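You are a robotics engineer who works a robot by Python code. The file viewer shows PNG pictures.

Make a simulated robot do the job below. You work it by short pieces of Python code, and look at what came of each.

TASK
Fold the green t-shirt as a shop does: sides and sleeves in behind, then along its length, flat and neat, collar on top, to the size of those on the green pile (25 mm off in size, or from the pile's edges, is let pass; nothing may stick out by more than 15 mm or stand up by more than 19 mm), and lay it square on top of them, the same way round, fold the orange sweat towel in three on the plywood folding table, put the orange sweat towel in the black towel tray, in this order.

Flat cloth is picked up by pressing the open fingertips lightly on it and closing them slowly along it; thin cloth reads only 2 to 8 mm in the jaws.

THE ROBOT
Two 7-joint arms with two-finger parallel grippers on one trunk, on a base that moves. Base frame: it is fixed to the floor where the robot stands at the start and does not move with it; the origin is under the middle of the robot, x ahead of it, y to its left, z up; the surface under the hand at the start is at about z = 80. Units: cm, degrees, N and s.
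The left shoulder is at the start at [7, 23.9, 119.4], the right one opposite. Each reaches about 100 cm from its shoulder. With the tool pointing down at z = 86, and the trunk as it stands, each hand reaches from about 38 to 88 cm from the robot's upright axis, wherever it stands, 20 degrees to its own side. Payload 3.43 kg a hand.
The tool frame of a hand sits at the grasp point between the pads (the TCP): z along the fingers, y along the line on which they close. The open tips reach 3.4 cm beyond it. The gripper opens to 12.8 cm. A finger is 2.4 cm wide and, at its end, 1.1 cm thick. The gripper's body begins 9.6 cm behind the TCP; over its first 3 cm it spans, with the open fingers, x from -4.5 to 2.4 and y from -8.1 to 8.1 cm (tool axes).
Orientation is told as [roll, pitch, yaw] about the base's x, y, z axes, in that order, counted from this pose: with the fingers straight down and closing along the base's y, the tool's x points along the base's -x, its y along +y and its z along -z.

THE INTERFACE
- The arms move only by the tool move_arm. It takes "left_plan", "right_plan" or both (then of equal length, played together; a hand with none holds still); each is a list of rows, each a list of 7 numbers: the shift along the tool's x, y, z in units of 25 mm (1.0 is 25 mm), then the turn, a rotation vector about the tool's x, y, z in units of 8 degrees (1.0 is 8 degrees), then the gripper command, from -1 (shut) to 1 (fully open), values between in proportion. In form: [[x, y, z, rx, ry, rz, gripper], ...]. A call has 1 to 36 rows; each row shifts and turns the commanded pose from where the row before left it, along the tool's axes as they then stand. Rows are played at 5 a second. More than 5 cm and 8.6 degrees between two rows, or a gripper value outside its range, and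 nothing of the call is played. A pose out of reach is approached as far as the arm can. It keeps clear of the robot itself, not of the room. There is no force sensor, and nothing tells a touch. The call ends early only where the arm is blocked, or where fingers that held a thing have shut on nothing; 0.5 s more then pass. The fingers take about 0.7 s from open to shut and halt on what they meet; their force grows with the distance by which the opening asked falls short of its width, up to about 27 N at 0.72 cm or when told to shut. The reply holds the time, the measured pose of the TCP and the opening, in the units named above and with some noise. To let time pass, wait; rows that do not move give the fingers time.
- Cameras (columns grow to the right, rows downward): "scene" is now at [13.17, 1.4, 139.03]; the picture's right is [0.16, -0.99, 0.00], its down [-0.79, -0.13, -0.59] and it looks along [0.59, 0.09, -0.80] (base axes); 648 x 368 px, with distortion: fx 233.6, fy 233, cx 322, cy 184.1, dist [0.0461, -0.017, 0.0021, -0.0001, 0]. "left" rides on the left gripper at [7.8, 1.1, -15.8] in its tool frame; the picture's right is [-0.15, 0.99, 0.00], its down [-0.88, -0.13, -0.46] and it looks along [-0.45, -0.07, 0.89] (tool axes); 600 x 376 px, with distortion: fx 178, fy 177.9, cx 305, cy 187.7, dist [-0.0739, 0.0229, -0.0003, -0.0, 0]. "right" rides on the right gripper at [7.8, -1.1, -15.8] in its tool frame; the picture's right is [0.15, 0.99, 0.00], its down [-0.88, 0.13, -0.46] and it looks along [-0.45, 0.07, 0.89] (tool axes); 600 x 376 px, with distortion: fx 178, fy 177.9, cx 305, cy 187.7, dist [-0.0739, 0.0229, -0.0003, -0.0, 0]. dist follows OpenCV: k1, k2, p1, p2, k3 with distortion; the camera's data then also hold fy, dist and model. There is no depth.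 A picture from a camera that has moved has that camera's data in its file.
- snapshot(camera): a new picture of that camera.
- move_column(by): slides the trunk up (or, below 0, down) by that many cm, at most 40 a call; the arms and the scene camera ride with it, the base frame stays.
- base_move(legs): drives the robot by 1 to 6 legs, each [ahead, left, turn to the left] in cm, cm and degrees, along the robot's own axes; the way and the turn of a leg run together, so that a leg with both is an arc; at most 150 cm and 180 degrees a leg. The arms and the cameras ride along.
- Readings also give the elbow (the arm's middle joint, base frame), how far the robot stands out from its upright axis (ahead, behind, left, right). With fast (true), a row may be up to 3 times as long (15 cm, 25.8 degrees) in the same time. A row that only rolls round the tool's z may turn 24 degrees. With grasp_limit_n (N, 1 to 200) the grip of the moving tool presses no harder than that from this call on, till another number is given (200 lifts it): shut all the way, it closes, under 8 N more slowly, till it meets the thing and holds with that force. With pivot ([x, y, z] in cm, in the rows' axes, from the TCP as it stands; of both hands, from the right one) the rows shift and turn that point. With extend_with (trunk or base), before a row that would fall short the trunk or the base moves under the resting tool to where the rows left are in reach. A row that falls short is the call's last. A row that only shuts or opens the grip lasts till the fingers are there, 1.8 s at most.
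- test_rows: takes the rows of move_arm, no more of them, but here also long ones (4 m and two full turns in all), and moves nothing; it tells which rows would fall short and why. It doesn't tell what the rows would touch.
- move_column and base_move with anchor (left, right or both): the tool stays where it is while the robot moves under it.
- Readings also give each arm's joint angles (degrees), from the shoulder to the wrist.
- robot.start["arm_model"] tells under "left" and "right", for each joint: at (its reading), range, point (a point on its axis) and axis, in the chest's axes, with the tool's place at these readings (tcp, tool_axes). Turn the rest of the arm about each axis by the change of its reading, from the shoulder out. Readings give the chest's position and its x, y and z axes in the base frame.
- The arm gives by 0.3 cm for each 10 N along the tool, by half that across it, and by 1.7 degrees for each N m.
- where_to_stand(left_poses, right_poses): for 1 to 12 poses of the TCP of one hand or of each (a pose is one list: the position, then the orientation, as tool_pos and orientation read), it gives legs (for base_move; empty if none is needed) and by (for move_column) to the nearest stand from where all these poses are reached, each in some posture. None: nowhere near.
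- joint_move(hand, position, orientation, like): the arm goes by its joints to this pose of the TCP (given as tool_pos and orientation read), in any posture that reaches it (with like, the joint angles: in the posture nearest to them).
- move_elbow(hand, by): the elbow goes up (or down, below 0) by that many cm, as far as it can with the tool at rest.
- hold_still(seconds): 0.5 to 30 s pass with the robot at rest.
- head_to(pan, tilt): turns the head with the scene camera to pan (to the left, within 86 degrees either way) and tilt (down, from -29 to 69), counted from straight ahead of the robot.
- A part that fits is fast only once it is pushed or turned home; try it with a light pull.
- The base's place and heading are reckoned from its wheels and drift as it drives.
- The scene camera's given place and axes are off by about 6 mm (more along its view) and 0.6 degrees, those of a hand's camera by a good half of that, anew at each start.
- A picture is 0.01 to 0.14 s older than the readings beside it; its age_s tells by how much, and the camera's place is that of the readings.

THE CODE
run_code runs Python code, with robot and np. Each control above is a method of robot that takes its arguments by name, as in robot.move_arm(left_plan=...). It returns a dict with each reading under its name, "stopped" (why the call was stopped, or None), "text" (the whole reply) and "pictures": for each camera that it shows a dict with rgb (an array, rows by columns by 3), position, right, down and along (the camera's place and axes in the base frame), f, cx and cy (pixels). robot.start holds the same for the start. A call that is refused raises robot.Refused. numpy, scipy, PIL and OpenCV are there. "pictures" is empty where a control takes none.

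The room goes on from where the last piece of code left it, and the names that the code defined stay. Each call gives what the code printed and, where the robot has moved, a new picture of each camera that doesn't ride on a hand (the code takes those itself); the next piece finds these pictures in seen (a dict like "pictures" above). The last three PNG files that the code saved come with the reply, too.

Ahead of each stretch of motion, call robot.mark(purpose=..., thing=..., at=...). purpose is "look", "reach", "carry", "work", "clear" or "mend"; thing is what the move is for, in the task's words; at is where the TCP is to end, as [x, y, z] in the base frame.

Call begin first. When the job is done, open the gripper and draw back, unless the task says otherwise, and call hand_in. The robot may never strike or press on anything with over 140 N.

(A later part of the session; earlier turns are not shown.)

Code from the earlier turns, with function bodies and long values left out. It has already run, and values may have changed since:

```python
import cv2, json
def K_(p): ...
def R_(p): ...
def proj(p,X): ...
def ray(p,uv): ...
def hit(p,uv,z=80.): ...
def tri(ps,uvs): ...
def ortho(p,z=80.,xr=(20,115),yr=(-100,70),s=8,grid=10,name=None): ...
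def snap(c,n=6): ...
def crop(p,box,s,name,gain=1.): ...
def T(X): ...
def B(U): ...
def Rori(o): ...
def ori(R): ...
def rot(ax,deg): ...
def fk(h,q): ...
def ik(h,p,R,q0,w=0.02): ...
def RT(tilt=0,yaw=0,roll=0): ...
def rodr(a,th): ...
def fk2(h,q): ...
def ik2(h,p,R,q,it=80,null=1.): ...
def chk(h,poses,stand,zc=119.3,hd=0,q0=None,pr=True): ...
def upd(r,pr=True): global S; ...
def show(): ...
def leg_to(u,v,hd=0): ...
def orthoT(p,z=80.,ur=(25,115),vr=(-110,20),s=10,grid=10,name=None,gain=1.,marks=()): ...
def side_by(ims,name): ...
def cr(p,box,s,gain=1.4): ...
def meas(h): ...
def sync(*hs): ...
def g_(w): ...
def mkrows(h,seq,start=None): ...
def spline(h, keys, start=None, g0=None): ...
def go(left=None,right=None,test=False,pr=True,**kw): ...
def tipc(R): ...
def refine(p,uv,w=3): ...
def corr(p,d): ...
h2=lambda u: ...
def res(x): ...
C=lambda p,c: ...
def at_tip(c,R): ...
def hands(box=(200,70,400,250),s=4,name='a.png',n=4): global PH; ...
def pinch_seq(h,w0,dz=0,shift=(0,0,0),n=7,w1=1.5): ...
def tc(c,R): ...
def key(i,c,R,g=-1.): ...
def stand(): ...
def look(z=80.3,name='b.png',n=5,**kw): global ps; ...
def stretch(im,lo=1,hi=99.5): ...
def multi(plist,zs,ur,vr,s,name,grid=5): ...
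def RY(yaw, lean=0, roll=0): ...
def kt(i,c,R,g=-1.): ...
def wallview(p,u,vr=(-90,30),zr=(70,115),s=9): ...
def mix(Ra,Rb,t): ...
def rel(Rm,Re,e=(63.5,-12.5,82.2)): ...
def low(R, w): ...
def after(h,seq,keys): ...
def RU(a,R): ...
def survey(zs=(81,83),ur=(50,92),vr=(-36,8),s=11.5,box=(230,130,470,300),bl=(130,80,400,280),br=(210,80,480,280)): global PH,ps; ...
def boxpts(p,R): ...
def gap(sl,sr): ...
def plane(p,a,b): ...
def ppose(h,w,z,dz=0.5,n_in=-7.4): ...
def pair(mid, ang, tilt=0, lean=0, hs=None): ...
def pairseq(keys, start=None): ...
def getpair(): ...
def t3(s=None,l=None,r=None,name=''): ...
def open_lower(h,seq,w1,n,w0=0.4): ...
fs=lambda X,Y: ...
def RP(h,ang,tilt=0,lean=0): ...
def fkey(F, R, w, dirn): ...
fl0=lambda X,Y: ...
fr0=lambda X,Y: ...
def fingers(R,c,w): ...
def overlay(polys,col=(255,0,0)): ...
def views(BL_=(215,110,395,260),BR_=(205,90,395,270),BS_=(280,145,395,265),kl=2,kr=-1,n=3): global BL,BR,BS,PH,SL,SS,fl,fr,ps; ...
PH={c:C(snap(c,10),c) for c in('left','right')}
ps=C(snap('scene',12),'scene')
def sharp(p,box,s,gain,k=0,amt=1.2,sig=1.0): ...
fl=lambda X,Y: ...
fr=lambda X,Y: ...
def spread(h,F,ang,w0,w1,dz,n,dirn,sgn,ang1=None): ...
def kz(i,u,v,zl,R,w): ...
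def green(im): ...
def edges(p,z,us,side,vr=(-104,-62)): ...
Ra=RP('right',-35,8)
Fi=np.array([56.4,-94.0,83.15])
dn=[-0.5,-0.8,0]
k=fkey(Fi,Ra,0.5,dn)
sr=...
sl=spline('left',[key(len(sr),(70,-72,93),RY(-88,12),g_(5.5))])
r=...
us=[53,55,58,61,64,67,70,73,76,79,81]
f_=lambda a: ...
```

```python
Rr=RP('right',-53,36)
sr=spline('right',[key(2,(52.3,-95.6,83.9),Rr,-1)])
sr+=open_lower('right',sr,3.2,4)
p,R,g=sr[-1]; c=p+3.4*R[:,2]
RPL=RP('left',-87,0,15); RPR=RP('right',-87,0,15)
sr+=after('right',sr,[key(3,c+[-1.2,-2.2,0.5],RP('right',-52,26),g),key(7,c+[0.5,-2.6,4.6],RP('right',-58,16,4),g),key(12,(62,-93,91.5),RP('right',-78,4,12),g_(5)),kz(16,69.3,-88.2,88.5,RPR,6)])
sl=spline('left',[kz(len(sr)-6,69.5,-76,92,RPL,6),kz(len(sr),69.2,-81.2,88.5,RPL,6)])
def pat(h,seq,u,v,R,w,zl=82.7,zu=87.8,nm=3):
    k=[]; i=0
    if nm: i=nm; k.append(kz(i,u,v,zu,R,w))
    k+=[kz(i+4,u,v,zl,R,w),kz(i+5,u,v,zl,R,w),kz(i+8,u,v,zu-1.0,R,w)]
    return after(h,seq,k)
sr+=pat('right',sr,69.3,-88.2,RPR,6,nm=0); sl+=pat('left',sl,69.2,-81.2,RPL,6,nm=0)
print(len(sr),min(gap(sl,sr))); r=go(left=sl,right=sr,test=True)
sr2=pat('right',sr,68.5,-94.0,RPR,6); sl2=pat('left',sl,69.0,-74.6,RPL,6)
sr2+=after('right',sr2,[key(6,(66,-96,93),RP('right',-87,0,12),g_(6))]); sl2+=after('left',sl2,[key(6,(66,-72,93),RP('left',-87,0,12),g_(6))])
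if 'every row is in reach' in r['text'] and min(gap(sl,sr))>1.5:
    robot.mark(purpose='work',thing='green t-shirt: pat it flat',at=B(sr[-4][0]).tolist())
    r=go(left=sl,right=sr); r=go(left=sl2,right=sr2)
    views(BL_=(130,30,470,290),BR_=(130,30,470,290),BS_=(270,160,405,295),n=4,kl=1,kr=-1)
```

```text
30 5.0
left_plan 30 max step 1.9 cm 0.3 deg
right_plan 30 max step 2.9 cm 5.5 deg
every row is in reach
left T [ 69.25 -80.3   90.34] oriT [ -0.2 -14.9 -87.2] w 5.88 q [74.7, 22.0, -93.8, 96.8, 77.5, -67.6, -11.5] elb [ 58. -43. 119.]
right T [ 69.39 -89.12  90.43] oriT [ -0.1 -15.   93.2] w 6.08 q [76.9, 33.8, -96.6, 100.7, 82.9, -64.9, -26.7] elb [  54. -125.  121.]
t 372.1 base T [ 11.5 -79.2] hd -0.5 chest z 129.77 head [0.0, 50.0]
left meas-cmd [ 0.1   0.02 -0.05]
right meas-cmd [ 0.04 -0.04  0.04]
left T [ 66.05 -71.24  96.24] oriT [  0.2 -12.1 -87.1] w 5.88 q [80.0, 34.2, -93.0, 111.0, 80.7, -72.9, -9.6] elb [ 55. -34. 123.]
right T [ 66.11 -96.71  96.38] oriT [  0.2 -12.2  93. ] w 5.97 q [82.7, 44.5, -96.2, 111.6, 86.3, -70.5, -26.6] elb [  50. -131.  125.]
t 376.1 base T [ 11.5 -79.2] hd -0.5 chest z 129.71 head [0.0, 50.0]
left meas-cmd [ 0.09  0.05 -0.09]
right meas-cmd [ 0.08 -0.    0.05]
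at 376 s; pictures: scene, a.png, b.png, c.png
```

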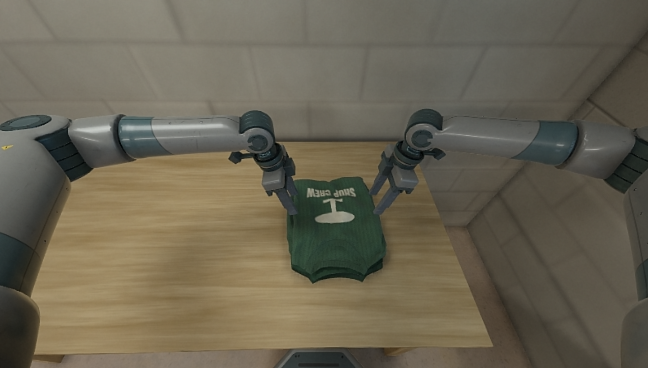

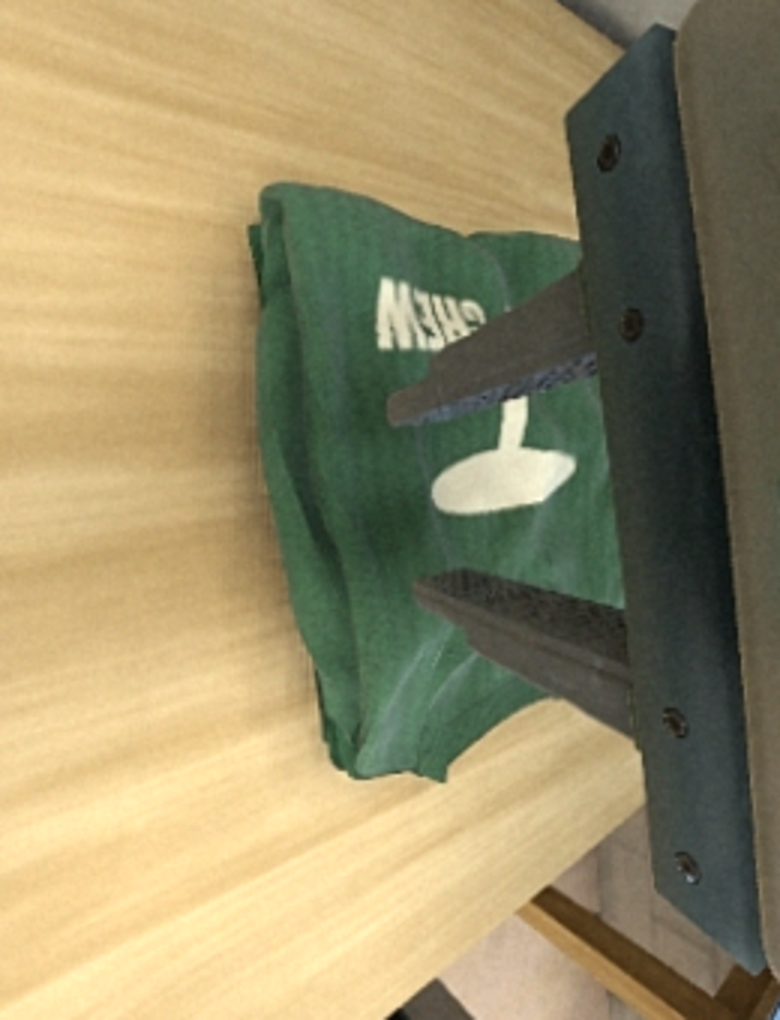

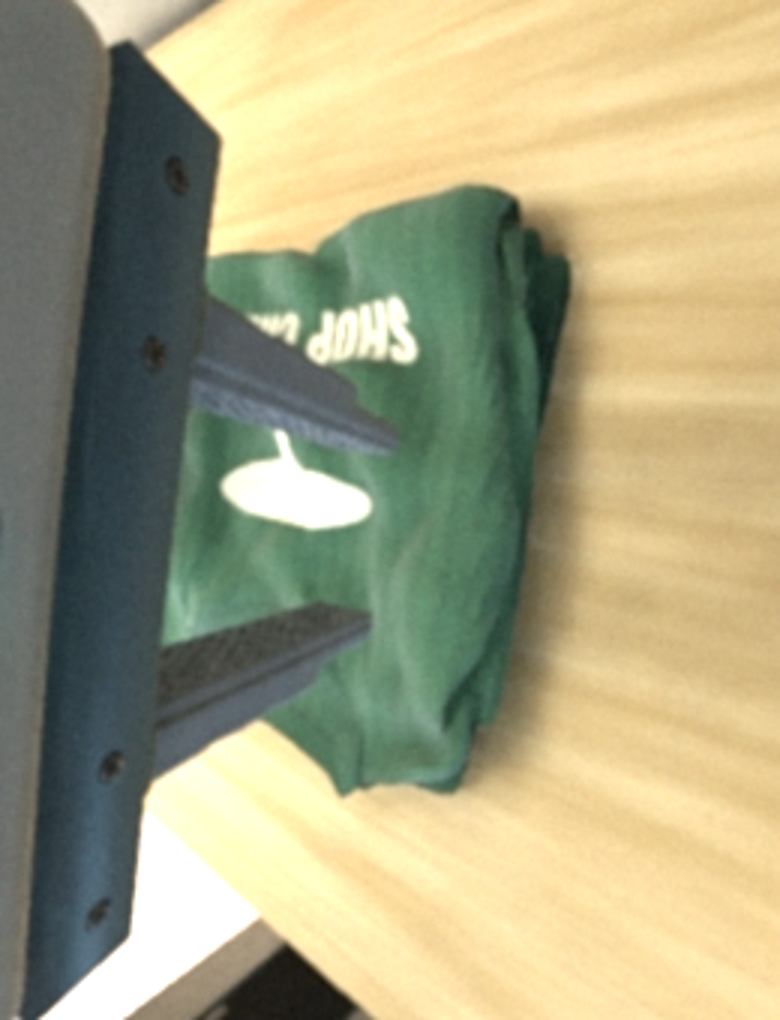

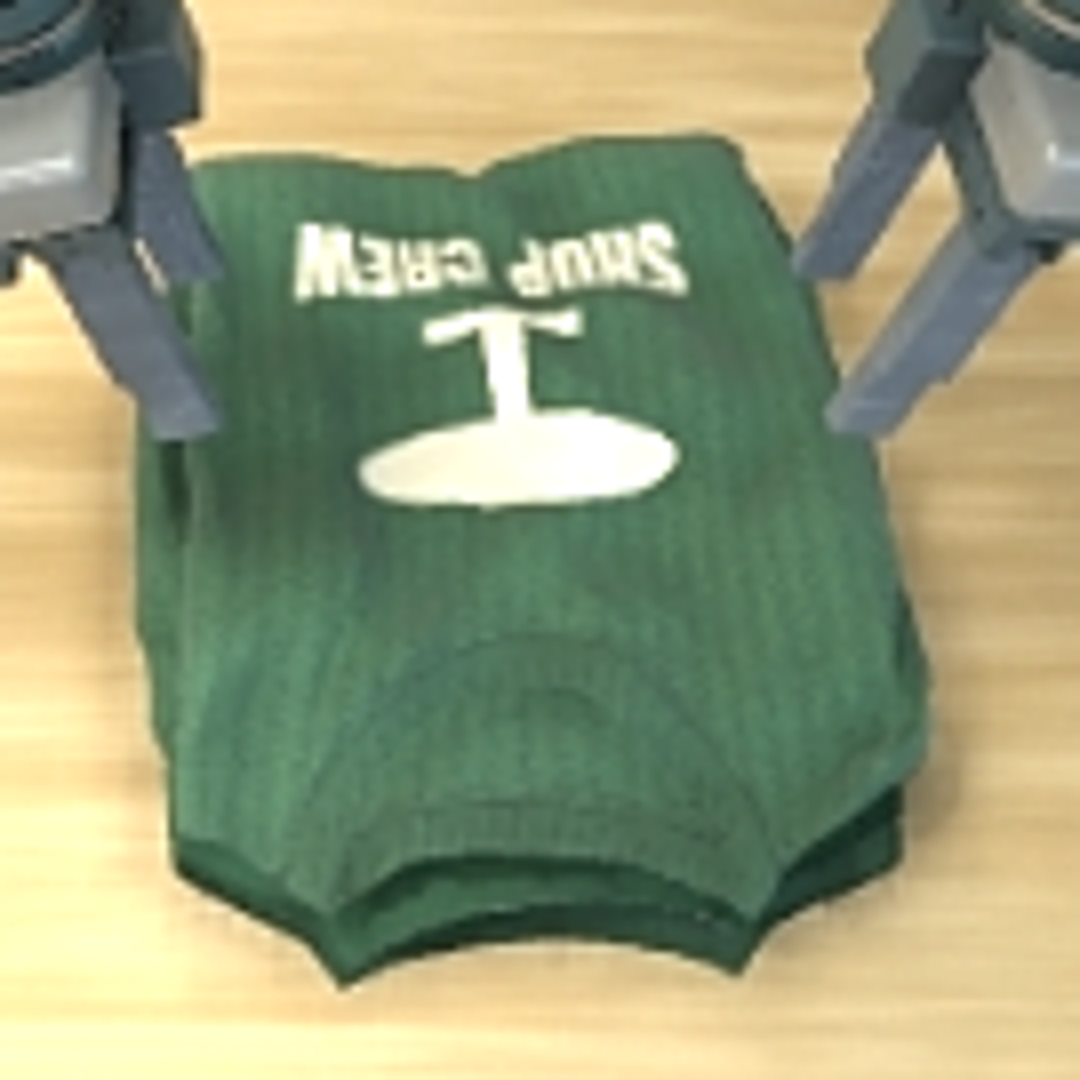

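```python
def snapf(c,n):
    ims=[]
    for i in range(n):
        p=robot.snapshot(camera=c)['pictures'][c]; ims.append(p['rgb'].astype(np.float32))
    p=C(dict(p),c); p['f32']=np.mean(ims,0); p['rgb']=np.clip(p['f32']+.5,0,255).astype(np.uint8); return p
def ortho_f(p,z,ur,vr,s):
    us=ur[1]-np.arange(int((ur[1]-ur[0])*s))/s; vs=vr[1]-np.arange(int((vr[1]-vr[0])*s))/s
    V,U=np.meshgrid(vs,us); uv=proj(p,B(np.stack([U,V,np.zeros_like(U)+z],-1))).astype(np.float32)
    return cv2.remap(p['f32'],uv[...,0],uv[...,1],cv2.INTER_LINEAR)
def sweep(P,ur=(46,86),vr=(-102,-66),s=5,zs=np.arange(81.6,89.01,0.2),win=1.1):
    from scipy.ndimage import gaussian_filter as gf
    vol=[]
    for z in zs:
        O=[ortho_f(p,z,ur,vr,s) for p in P]; F=[];M=[]
        for o in O:
            L=np.log(o[...,1]+2); hp=gf(L,0.22*s)-gf(L,0.9*s); sd=np.sqrt(gf(hp*hp,0.8*s))+0.004; F.append(hp/sd)
            t=o.sum(-1)+1; M.append(((((o[...,1]-np.maximum(o[...,0],o[...,2]))/t)>0.012)|(o.min(-1)>110)).astype(float))
        num=0;den=0.25
        for i in range(len(P)):
            for j in range(i):
                m=M[i]*M[j]; num=num+gf(F[i]*F[j]*m,win*s); den=den+gf(m,win*s)
        vol.append(num/den)
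    return np.array(vol),zs
def sgm(vol,P1=0.02,P2=0.5):
    Cst=(1-vol).transpose(1,2,0); n=Cst.shape[2]; pen=np.minimum(P1*np.abs(np.arange(n)[:,None]-np.arange(n)[None])**1.5,P2); tot=0
    for ax in(0,1):
        for d in(1,-1):
            A=np.moveaxis(Cst,ax,0)[::d]; L=np.empty_like(A); L[0]=A[0]
            for i in range(1,len(A)):
                m=(L[i-1][:,None,:]+pen[None]).min(-1); L[i]=A[i]*0.25+m-m.min(-1,keepdims=True)
            tot=tot+np.moveaxis(L[::d],0,ax)
    return tot.argmin(-1)
def hmap(P,name='a.png',ur=(46,86),vr=(-102,-66),s=5):
    vol,zs=sweep(P,ur,vr,s); ix=sgm(vol); H=zs[ix]; conf=np.take_along_axis(vol,ix[None],0)[0]
    col=cv2.applyColorMap(np.clip((H-82)/6*255,0,255).astype(np.uint8),cv2.COLORMAP_TURBO)[...,::-1]; k=4.6
    im=cv2.resize((col*np.clip(conf*2.5,0.3,1)[...,None]).astype(np.uint8),None,fx=k,fy=k,interpolation=cv2.INTER_NEAREST)
    for u in np.arange(ur[0]+2,ur[1],2.5):
        for v in np.arange(vr[0]+3,vr[1]-1,2.5):
            i,j=int((ur[1]-u)*s),int((vr[1]-v)*s); cv2.putText(im,'%.1f'%(H[i,j]-82.1),(int(j*k)-14,int(i*k)+5),0,0.5,(255,255,255) if conf[i,j]>0.2 else (90,90,90),1,cv2.LINE_AA)
    side_by([im,orthoT(P[0],z=84.5,ur=ur,vr=vr,s=s*k,grid=5,gain=1.7)],name); return H,conf
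ps=snapf('scene',16); PH={c:snapf(c,14) for c in('left','right')}
H,conf=hmap([ps,PH['left'],PH['right']])
t3((360,472),(432,497),(222,487),'print L')
t3((680,455),(577,463),(372,507),'print R')
t3((685,295),None,(418,362),'S near')
t3((297,300),(378,348),None,'W near')
t3((300,226),(380,278),None,'W far')
t3((668,224),None,(398,298),'S far')
t3((752,920),None,(345,797),'R collar')
t3((340,922),(445,782),None,'L collar')
t3((915,770),None,(465,775),'R corner')
t3((715,137),None,(490,186),'R fold')
t3((470,177),(465,238),(312,255),'V')
```

```text
print L [ 65.8 -78.1  84.3] [[-0.1, 0.3], [0.0, 0.3], [-0.4, 0.1]]
print R [ 66.7 -91.1  84.4] [[-0.2, -0.2], [-1.1, 0.2], [-1.0, -0.5]]
S near [ 74.8 -92.2  84.4] [[0.1, 0.2], [-0.5, 0.3]]
W near [ 74.3 -75.2  84.7] [[-0.1, 0.1], [0.3, 0.2]]
W far [ 77.8 -75.2  85.5] [[-0.0, 0.1], [0.1, 0.1]]
S far [ 77.6 -91.4  86.2] [[-0.0, -0.1], [0.2, -0.1]]
R collar [ 48.6 -92.1  83. ] [[-0.0, -0.0], [0.0, -0.0]]
L collar [ 48.3 -77.6  83.2] [[-0.4, 0.3], [0.5, 0.5]]
R corner [ 53.8 -98.9  83.2] [[0.5, 0.3], [-0.8, 0.6]]
R fold [ 83.9 -94.5  84.5] [[0.2, 0.5], [-1.4, 0.5]]
V [ 82.  -82.8  84. ] [[-0.3, 0.2], [-0.8, 0.3], [-1.1, -0.1]]
at 376 s; pictures: a.png
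```

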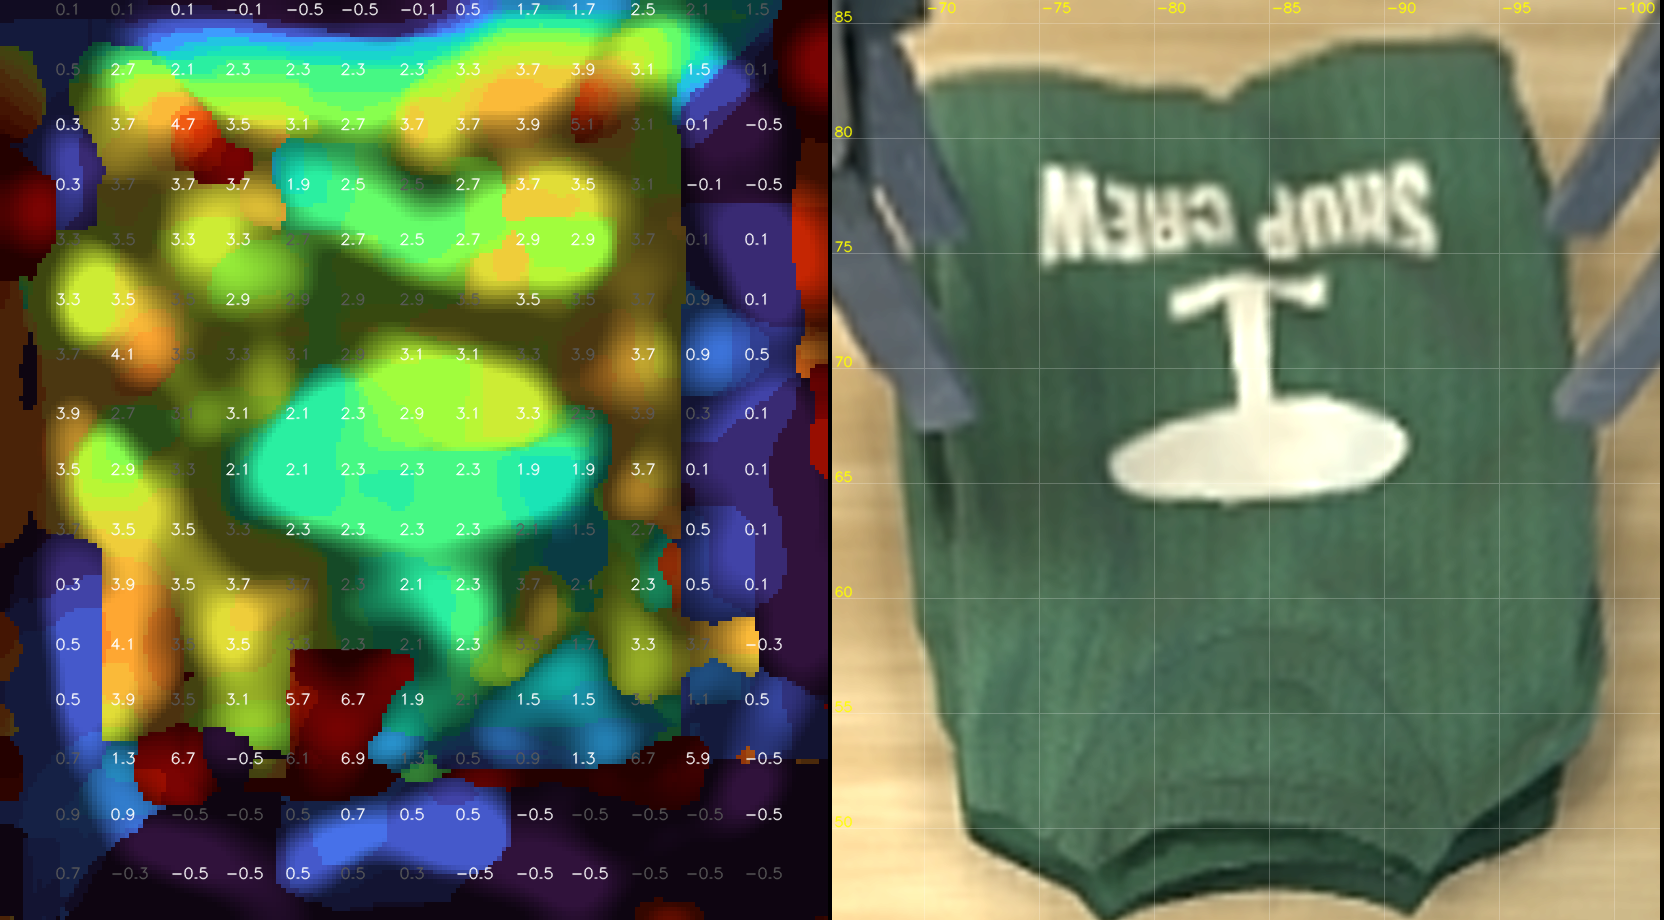

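```python
def pats(h,spots,R,zl=82.7,zu=87.3,n0=5,end=None):
    # spots: (u, v, w[, dv[, R]]): come down at v, end pressed at v+dv
    k=[]; i=0
    for j,s in enumerate(spots):
        u,v,w=s[:3]; dv=s[3] if len(s)>3 else 0; Rr=s[4] if len(s)>4 else R
        i+=n0 if j==0 else 2
        k+=[kz(i,u,v,zu,Rr,w),kz(i+3,u,v+dv,zl,Rr,w),kz(i+4,u,v+dv,zl,Rr,w),kz(i+7,u,v+dv,zu-0.4,Rr,w)]; i+=7
    if end: k.append((i+end[0],)+end[1:])
    return spline(h,k)
RPL=RP('left',-86,0,5); RPR=RP('right',-86,0,5)
sl=pats('left',[(57.5,-77.0,4.4,0.3),(57.5,-73.4,4.4,0.8),(68.5,-72.6,4.4,0.7)],RPL)
sr=pats('right',[(58.5,-93.0,4.4),(58.5,-96.9,4.4),(69.5,-96.0,4.4)],RPR)
print(len(sl),min(gap(sl,sr))); r=go(left=sl,right=sr,test=True)
if 'every row is in reach' in r['text']:
    robot.mark(purpose='work',thing='green t-shirt: pat its sides flat',at=B(sr[-4][0]).tolist())
    r=go(left=sl,right=sr,pr=False)
    sl=pats('left',[(79.2,-77.2,2.2),(78.6,-72.2,3.4,0.3)],RPL,n0=4,end=key(7,(69,-71,93),RP('left',-87,0,12),g_(9)))
    sr=pats('right',[(80.4,-88.6,2.2),(79.8,-93.6,3.4,-0.5)],RPR,n0=4,end=key(7,(69,-96,93),RP('right',-87,0,12),g_(9)))
    print(len(sl),min(gap(sl,sr))); r=go(left=sl,right=sr,test=True)
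    if 'every row is in reach' in r['text']:
        robot.mark(purpose='work',thing='green t-shirt: pat its fold flat',at=B(sr[17][0]).tolist())
        r=go(left=sl,right=sr)
        ps=snapf('scene',12); PH={c:snapf(c,10) for c in('left','right')}
        H,conf=hmap([ps,PH['left'],PH['right']])
        side_by([np.rot90(cr(PH['left'],(130,30,490,290),3,2.0),1),np.rot90(cr(PH['right'],(110,30,470,290),3,1.8),-1)],'b.png')
```

```text
30 9.3
left_plan 30 max step 5.5 cm 1.9 deg
right_plan 30 max step 5.5 cm 1.9 deg
every row is in reach
left_plan 30 max step 5.5 cm 1.9 deg
right_plan 30 max step 5.5 cm 1.9 deg
Traceback (most recent call last):
  File "code114", line 17, in <module>
    r=go(left=sl,right=sr,pr=False)
  File "code9", line 34, in go
    r=robot.move_arm(**a,**kw); upd(r,pr)
Refused: row 22 steps farther than a row can; nothing moved
at 376 s; pictures: scene
```

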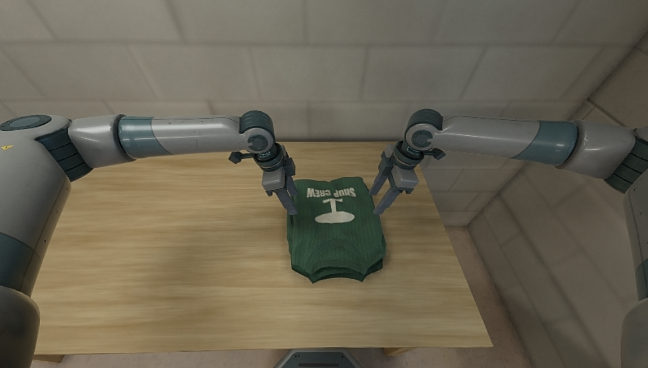

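```python
def pats(h,spots,R,zl=82.7,zu=88.0,hops=(5,),end=None):
    k=[]; i=0
    for j,s in enumerate(spots):
        u,v,w=s[:3]; dv=s[3] if len(s)>3 else 0; Rr=s[4] if len(s)>4 else R
        i+=hops[j]
        k+=[kz(i,u,v,zu,Rr,w),kz(i+3,u,v+dv,zl,Rr,w),kz(i+5,u,v+dv,zl,Rr,w),kz(i+8,u,v+dv,zu-0.4,Rr,w)]; i+=8
    if end: k.append((i+end[0],)+end[1:])
    return spline(h,k)
sl=pats('left',[(57.5,-77.0,4.4,0.3),(57.5,-73.4,4.4,0.8),(68.5,-72.6,4.4,0.7)],RPL,hops=(5,2,4))
sr=pats('right',[(58.5,-93.0,4.4),(58.5,-96.9,4.4),(69.5,-96.0,4.4)],RPR,hops=(5,2,4))
print(len(sl),min(gap(sl,sr))); r=go(left=sl,right=sr,test=True)
if 'every row is in reach' in r['text']:
    robot.mark(purpose='work',thing='green t-shirt: pat its sides flat',at=B(sr[-4][0]).tolist())
    r=go(left=sl,right=sr,pr=False)
    sl=pats('left',[(79.2,-77.2,2.2),(78.6,-72.2,3.4,0.3)],RPL,hops=(5,2),end=key(7,(69,-71,93),RP('left',-87,0,12),g_(9)))
    sr=pats('right',[(80.4,-88.6,2.2),(79.8,-93.6,3.4,-0.5)],RPR,hops=(5,2),end=key(7,(69,-96,93),RP('right',-87,0,12),g_(9)))
    print(len(sl),min(gap(sl,sr))); r=go(left=sl,right=sr,test=True)
    if 'every row is in reach' in r['text']:
        robot.mark(purpose='work',thing='green t-shirt: pat its fold flat',at=B(sr[17][0]).tolist())
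        r=go(left=sl,right=sr)
        ps=snapf('scene',12); PH={c:snapf(c,10) for c in('left','right')}
        H,conf=hmap([ps,PH['left'],PH['right']])
        side_by([np.rot90(cr(PH['left'],(130,30,490,290),3,2.0),1),np.rot90(cr(PH['right'],(110,30,470,290),3,1.8),-1)],'b.png')
```

```text
35 9.3
left_plan 35 max step 3.8 cm 1.9 deg
right_plan 35 max step 3.8 cm 1.9 deg
every row is in reach
30 4.8
left_plan 30 max step 3.3 cm 1.4 deg
right_plan 30 max step 3.6 cm 1.4 deg
every row is in reach
left T [ 69.01 -70.2   96.33] oriT [  0.1 -12.1 -87.1] w 8.97 q [80.4, 34.1, -92.5, 105.7, 83.0, -72.8, -15.2] elb [ 55. -34. 123.]
right T [ 69.   -96.68  96.32] oriT [  0.1 -11.9  93.1] w 9.03 q [82.3, 42.4, -95.0, 105.9, 87.6, -71.5, -30.5] elb [  51. -130.  125.]
t 390.2 base T [ 11.5 -79.2] hd -0.5 chest z 129.74 head [0.0, 50.0]
left meas-cmd [0.04 0.09 0.  ]
right meas-cmd [-0.04  0.02 -0.01]
at 390 s; pictures: scene, a.png, b.png
```

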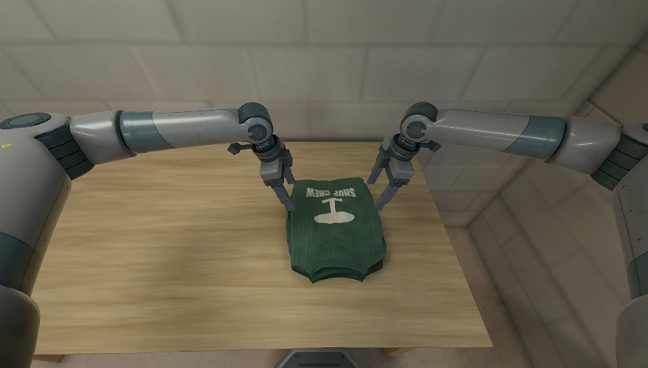

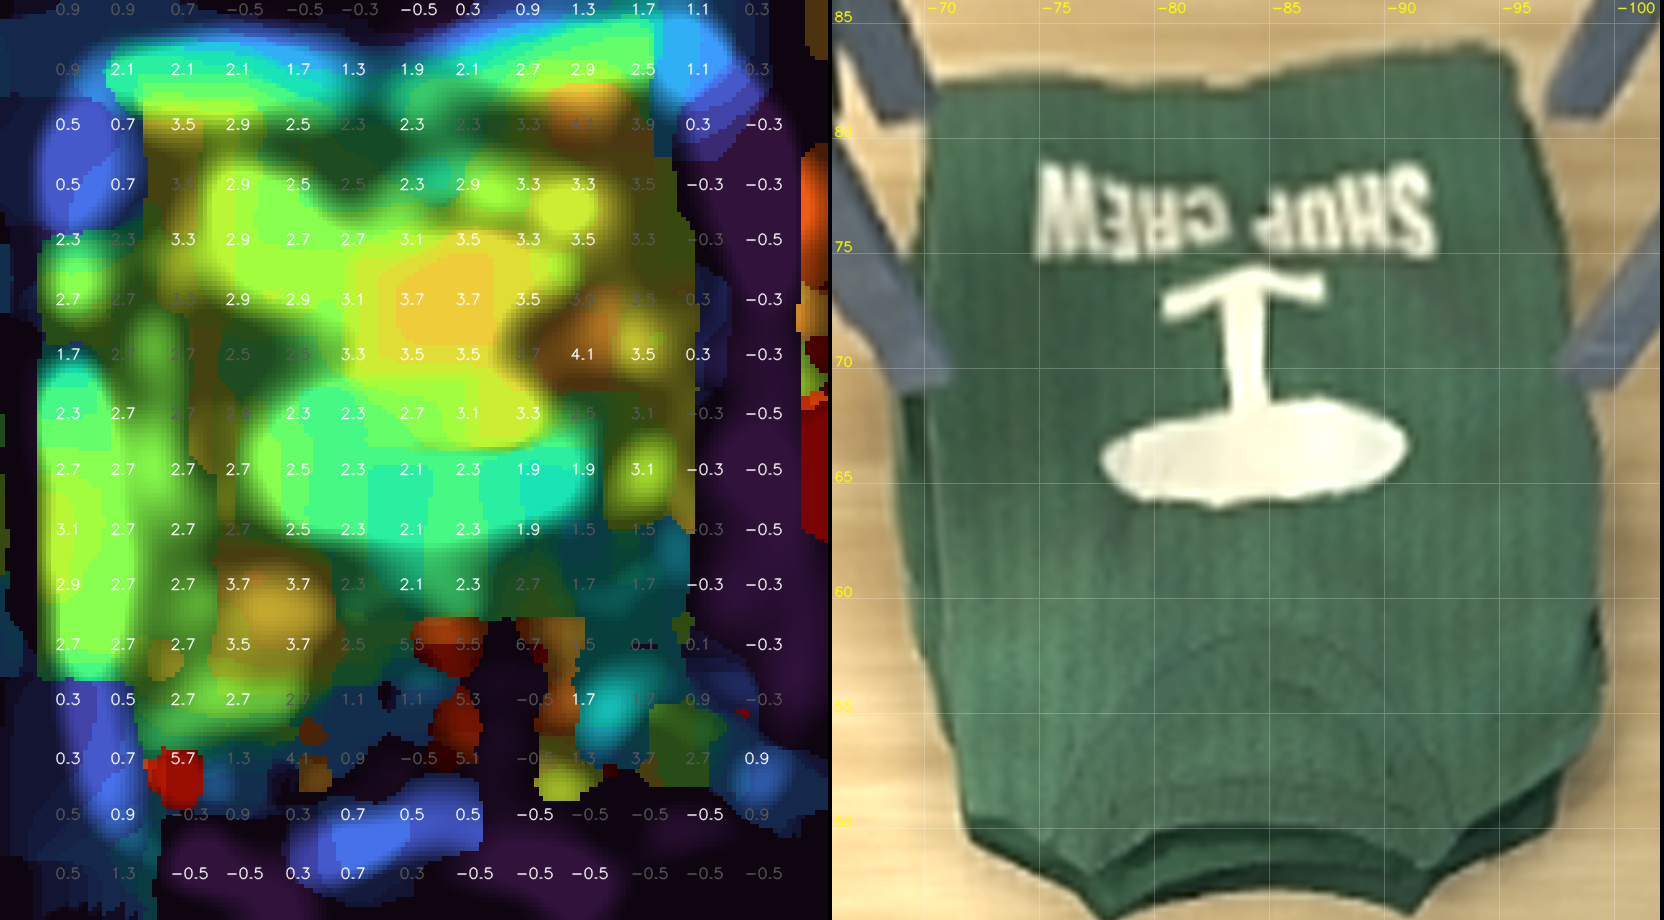

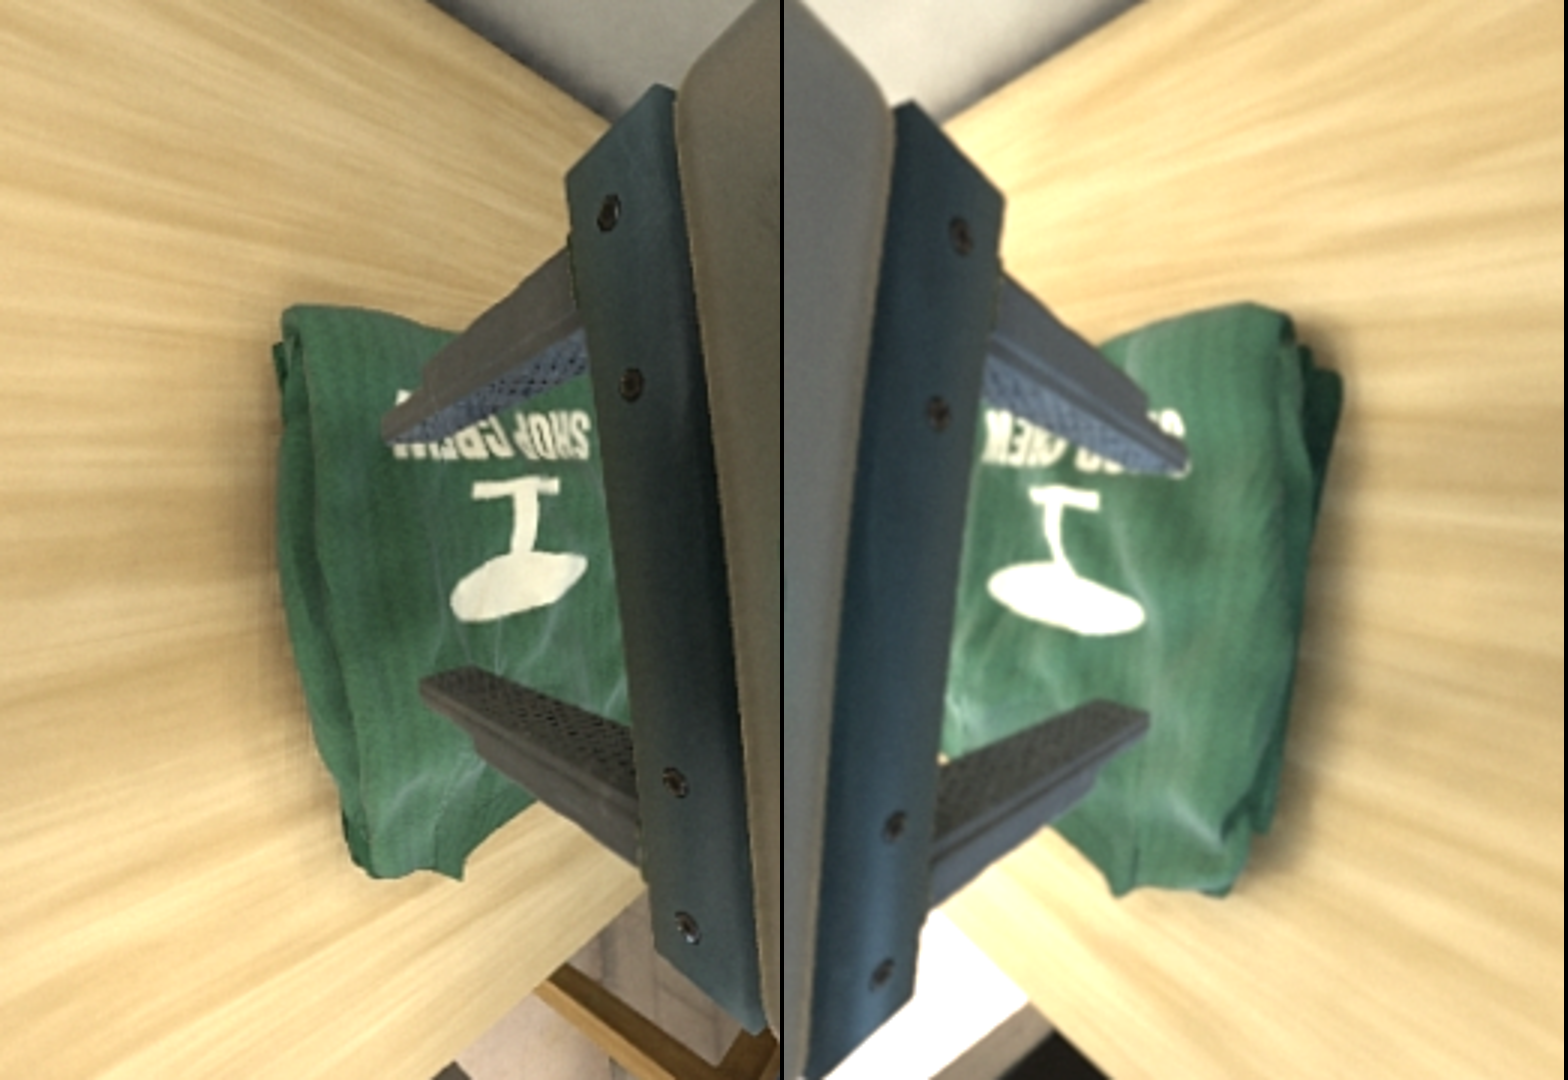

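```python
def subedge(p,z,us,side,vr):
    s=20; o=ortho_f(p,z,(40,92),vr,s); lin=(o/255)**2.2; a=cv2.GaussianBlur(lin[...,0],(1,0),sigmaX=0.1,sigmaY=6) if False else cv2.blur(lin[...,0],(1,15)); out=[]
    for u in us:
        row=a[int((92-u)*s)]; row=row if side=='l' else row[::-1]
        g=np.gradient(cv2.GaussianBlur(np.sqrt(row)[None],(0,0),3)[0]); j=int(np.argmin(g))
        out.append(round(float(vr[1]-j/s if side=='l' else vr[0]+(j+1)/s),1))
    return out
us=[52,54,56,58,60,62,64,66,68,70,72,74,76,78,80,82]; print('u      ',us)
print('scene L',subedge(ps,83.3,us,'l',(-73,-67))); print('left  L',subedge(PH['left'],83.0,us,'l',(-73,-67)))
print('scene R',subedge(ps,84.0,us,'r',(-102,-94))); print('right R',subedge(PH['right'],83.3,us,'r',(-102,-94)))
side_by([orthoT(PH['left'],z=83,ur=(46,86),vr=(-78,-65),s=26,grid=2,gain=2.3),orthoT(ps,z=83,ur=(46,86),vr=(-103,-66),s=26,grid=2,gain=1.8),orthoT(PH['right'],z=83,ur=(46,86),vr=(-103,-90),s=26,grid=2,gain=2.1)],'a.png')
print([T(p['position']).round(1) for p in (ps,PH['left'],PH['right'])])
```

```text
u       [52, 54, 56, 58, 60, 62, 64, 66, 68, 70, 72, 74, 76, 78, 80, 82]
scene L [-71.3, -70.9, -70.3, -69.7, -69.2, -69.0, -68.6, -68.5, -69.0, -68.2, -67.3, -69.4, -69.2, -69.5, -69.8, -67.7]
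left  L [-71.0, -70.2, -70.2, -69.8, -69.2, -69.0, -68.7, -68.5, -68.3, -68.3, -68.5, -68.8, -69.3, -69.3, -69.2, -69.8]
scene R [-97.8, -99.1, -99.7, -99.7, -99.5, -99.5, -99.6, -99.7, -99.3, -100.7, -98.2, -98.2, -98.0, -97.5, -96.9, -96.0]
right R [-96.3, -99.0, -101.5, -100.1, -101.7, -99.8, -99.7, -99.6, -99.4, -99.2, -99.0, -99.0, -99.0, -99.0, -98.8, -98.0]
[array([ 25.4, -79.6, 149.9]), array([ 69.8, -59.1, 110.1]), array([  70.9, -107.2,  110. ])]
at 390 s; pictures: a.png
```

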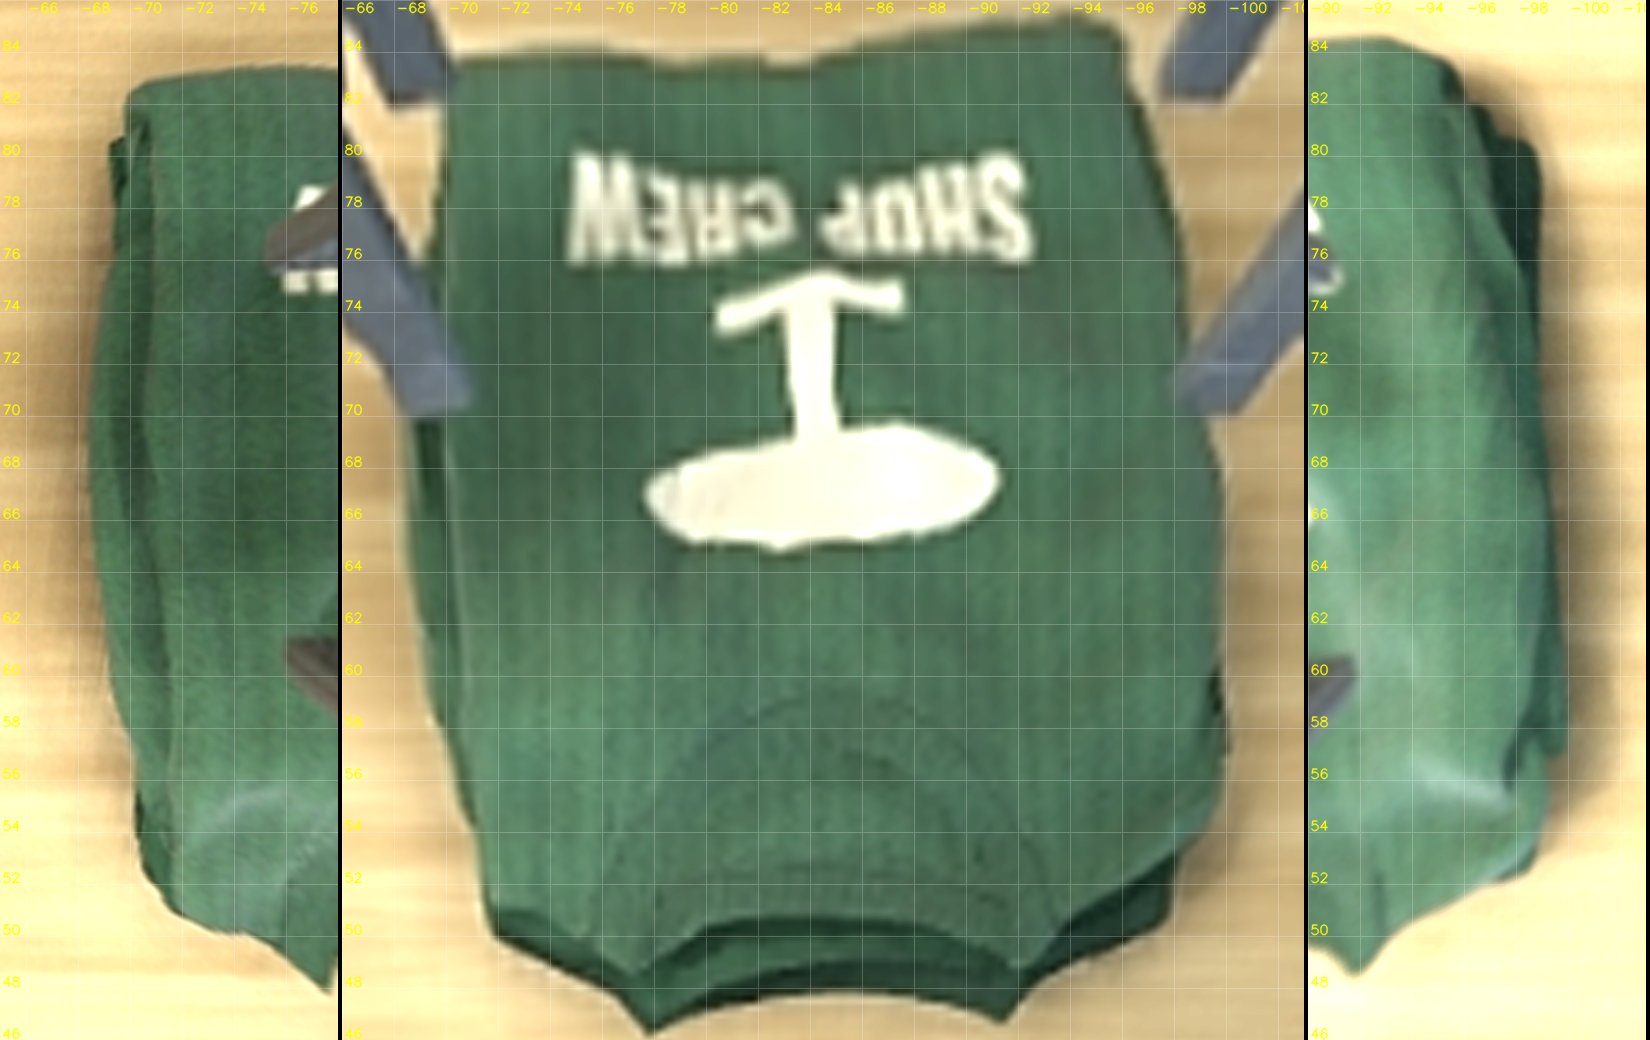

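```python
RSL=RP('left',-86,0,0); RSR=RP('right',-87,0,0)
def sq_keys(u,v0,v1,R,w,n0=6):
    return [kz(n0,u,v0,85.5,R,w),kz(n0+3,u,v0,82.35,R,w),kz(n0+9,u+0.06*(v0-v1),v1,82.35,R,w),kz(n0+10,u+0.06*(v0-v1),v1,82.35,R,w)]
sl=spline('left',sq_keys(67.5,-65.8,-69.9,RSL,6)); sr=spline('right',sq_keys(62.0,-102.2,-98.3,RSR,6))
print(min(gap(sl,sr))); r=go(left=sl,right=sr,test=True)
if 'every row is in reach' in r['text']:
    robot.mark(purpose='work',thing='green t-shirt: square its sides to the pile',at=B(sl[-1][0]).tolist())
    r=go(left=sl,right=sr)
    views(BL_=(110,30,490,290),BR_=(110,30,490,290),BS_=(265,160,410,295),n=3,kl=1,kr=-1)
```

```text
18.9
left_plan 16 max step 1.8 cm 2.8 deg
right_plan 16 max step 2.5 cm 2.8 deg
every row is in reach
left T [ 67.81 -69.75  85.72] oriT [  0.    0.2 -86.1] w 5.97 q [74.7, 26.8, -100.2, 99.1, 73.0, -75.8, -10.1] elb [ 56. -39. 119.]
right T [ 61.75 -98.29  85.78] oriT [-0.1  0.  93. ] w 6.03 q [75.8, 40.2, -104.6, 113.5, 69.5, -73.0, -15.5] elb [  51. -129.  120.]
t 393.6 base T [ 11.5 -79.2] hd -0.5 chest z 129.81 head [0.0, 50.0]
left meas-cmd [ 0.06  0.15 -0.03]
right meas-cmd [-0.01  0.01  0.03]
at 395 s; pictures: scene, a.png, b.png, c.png
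```

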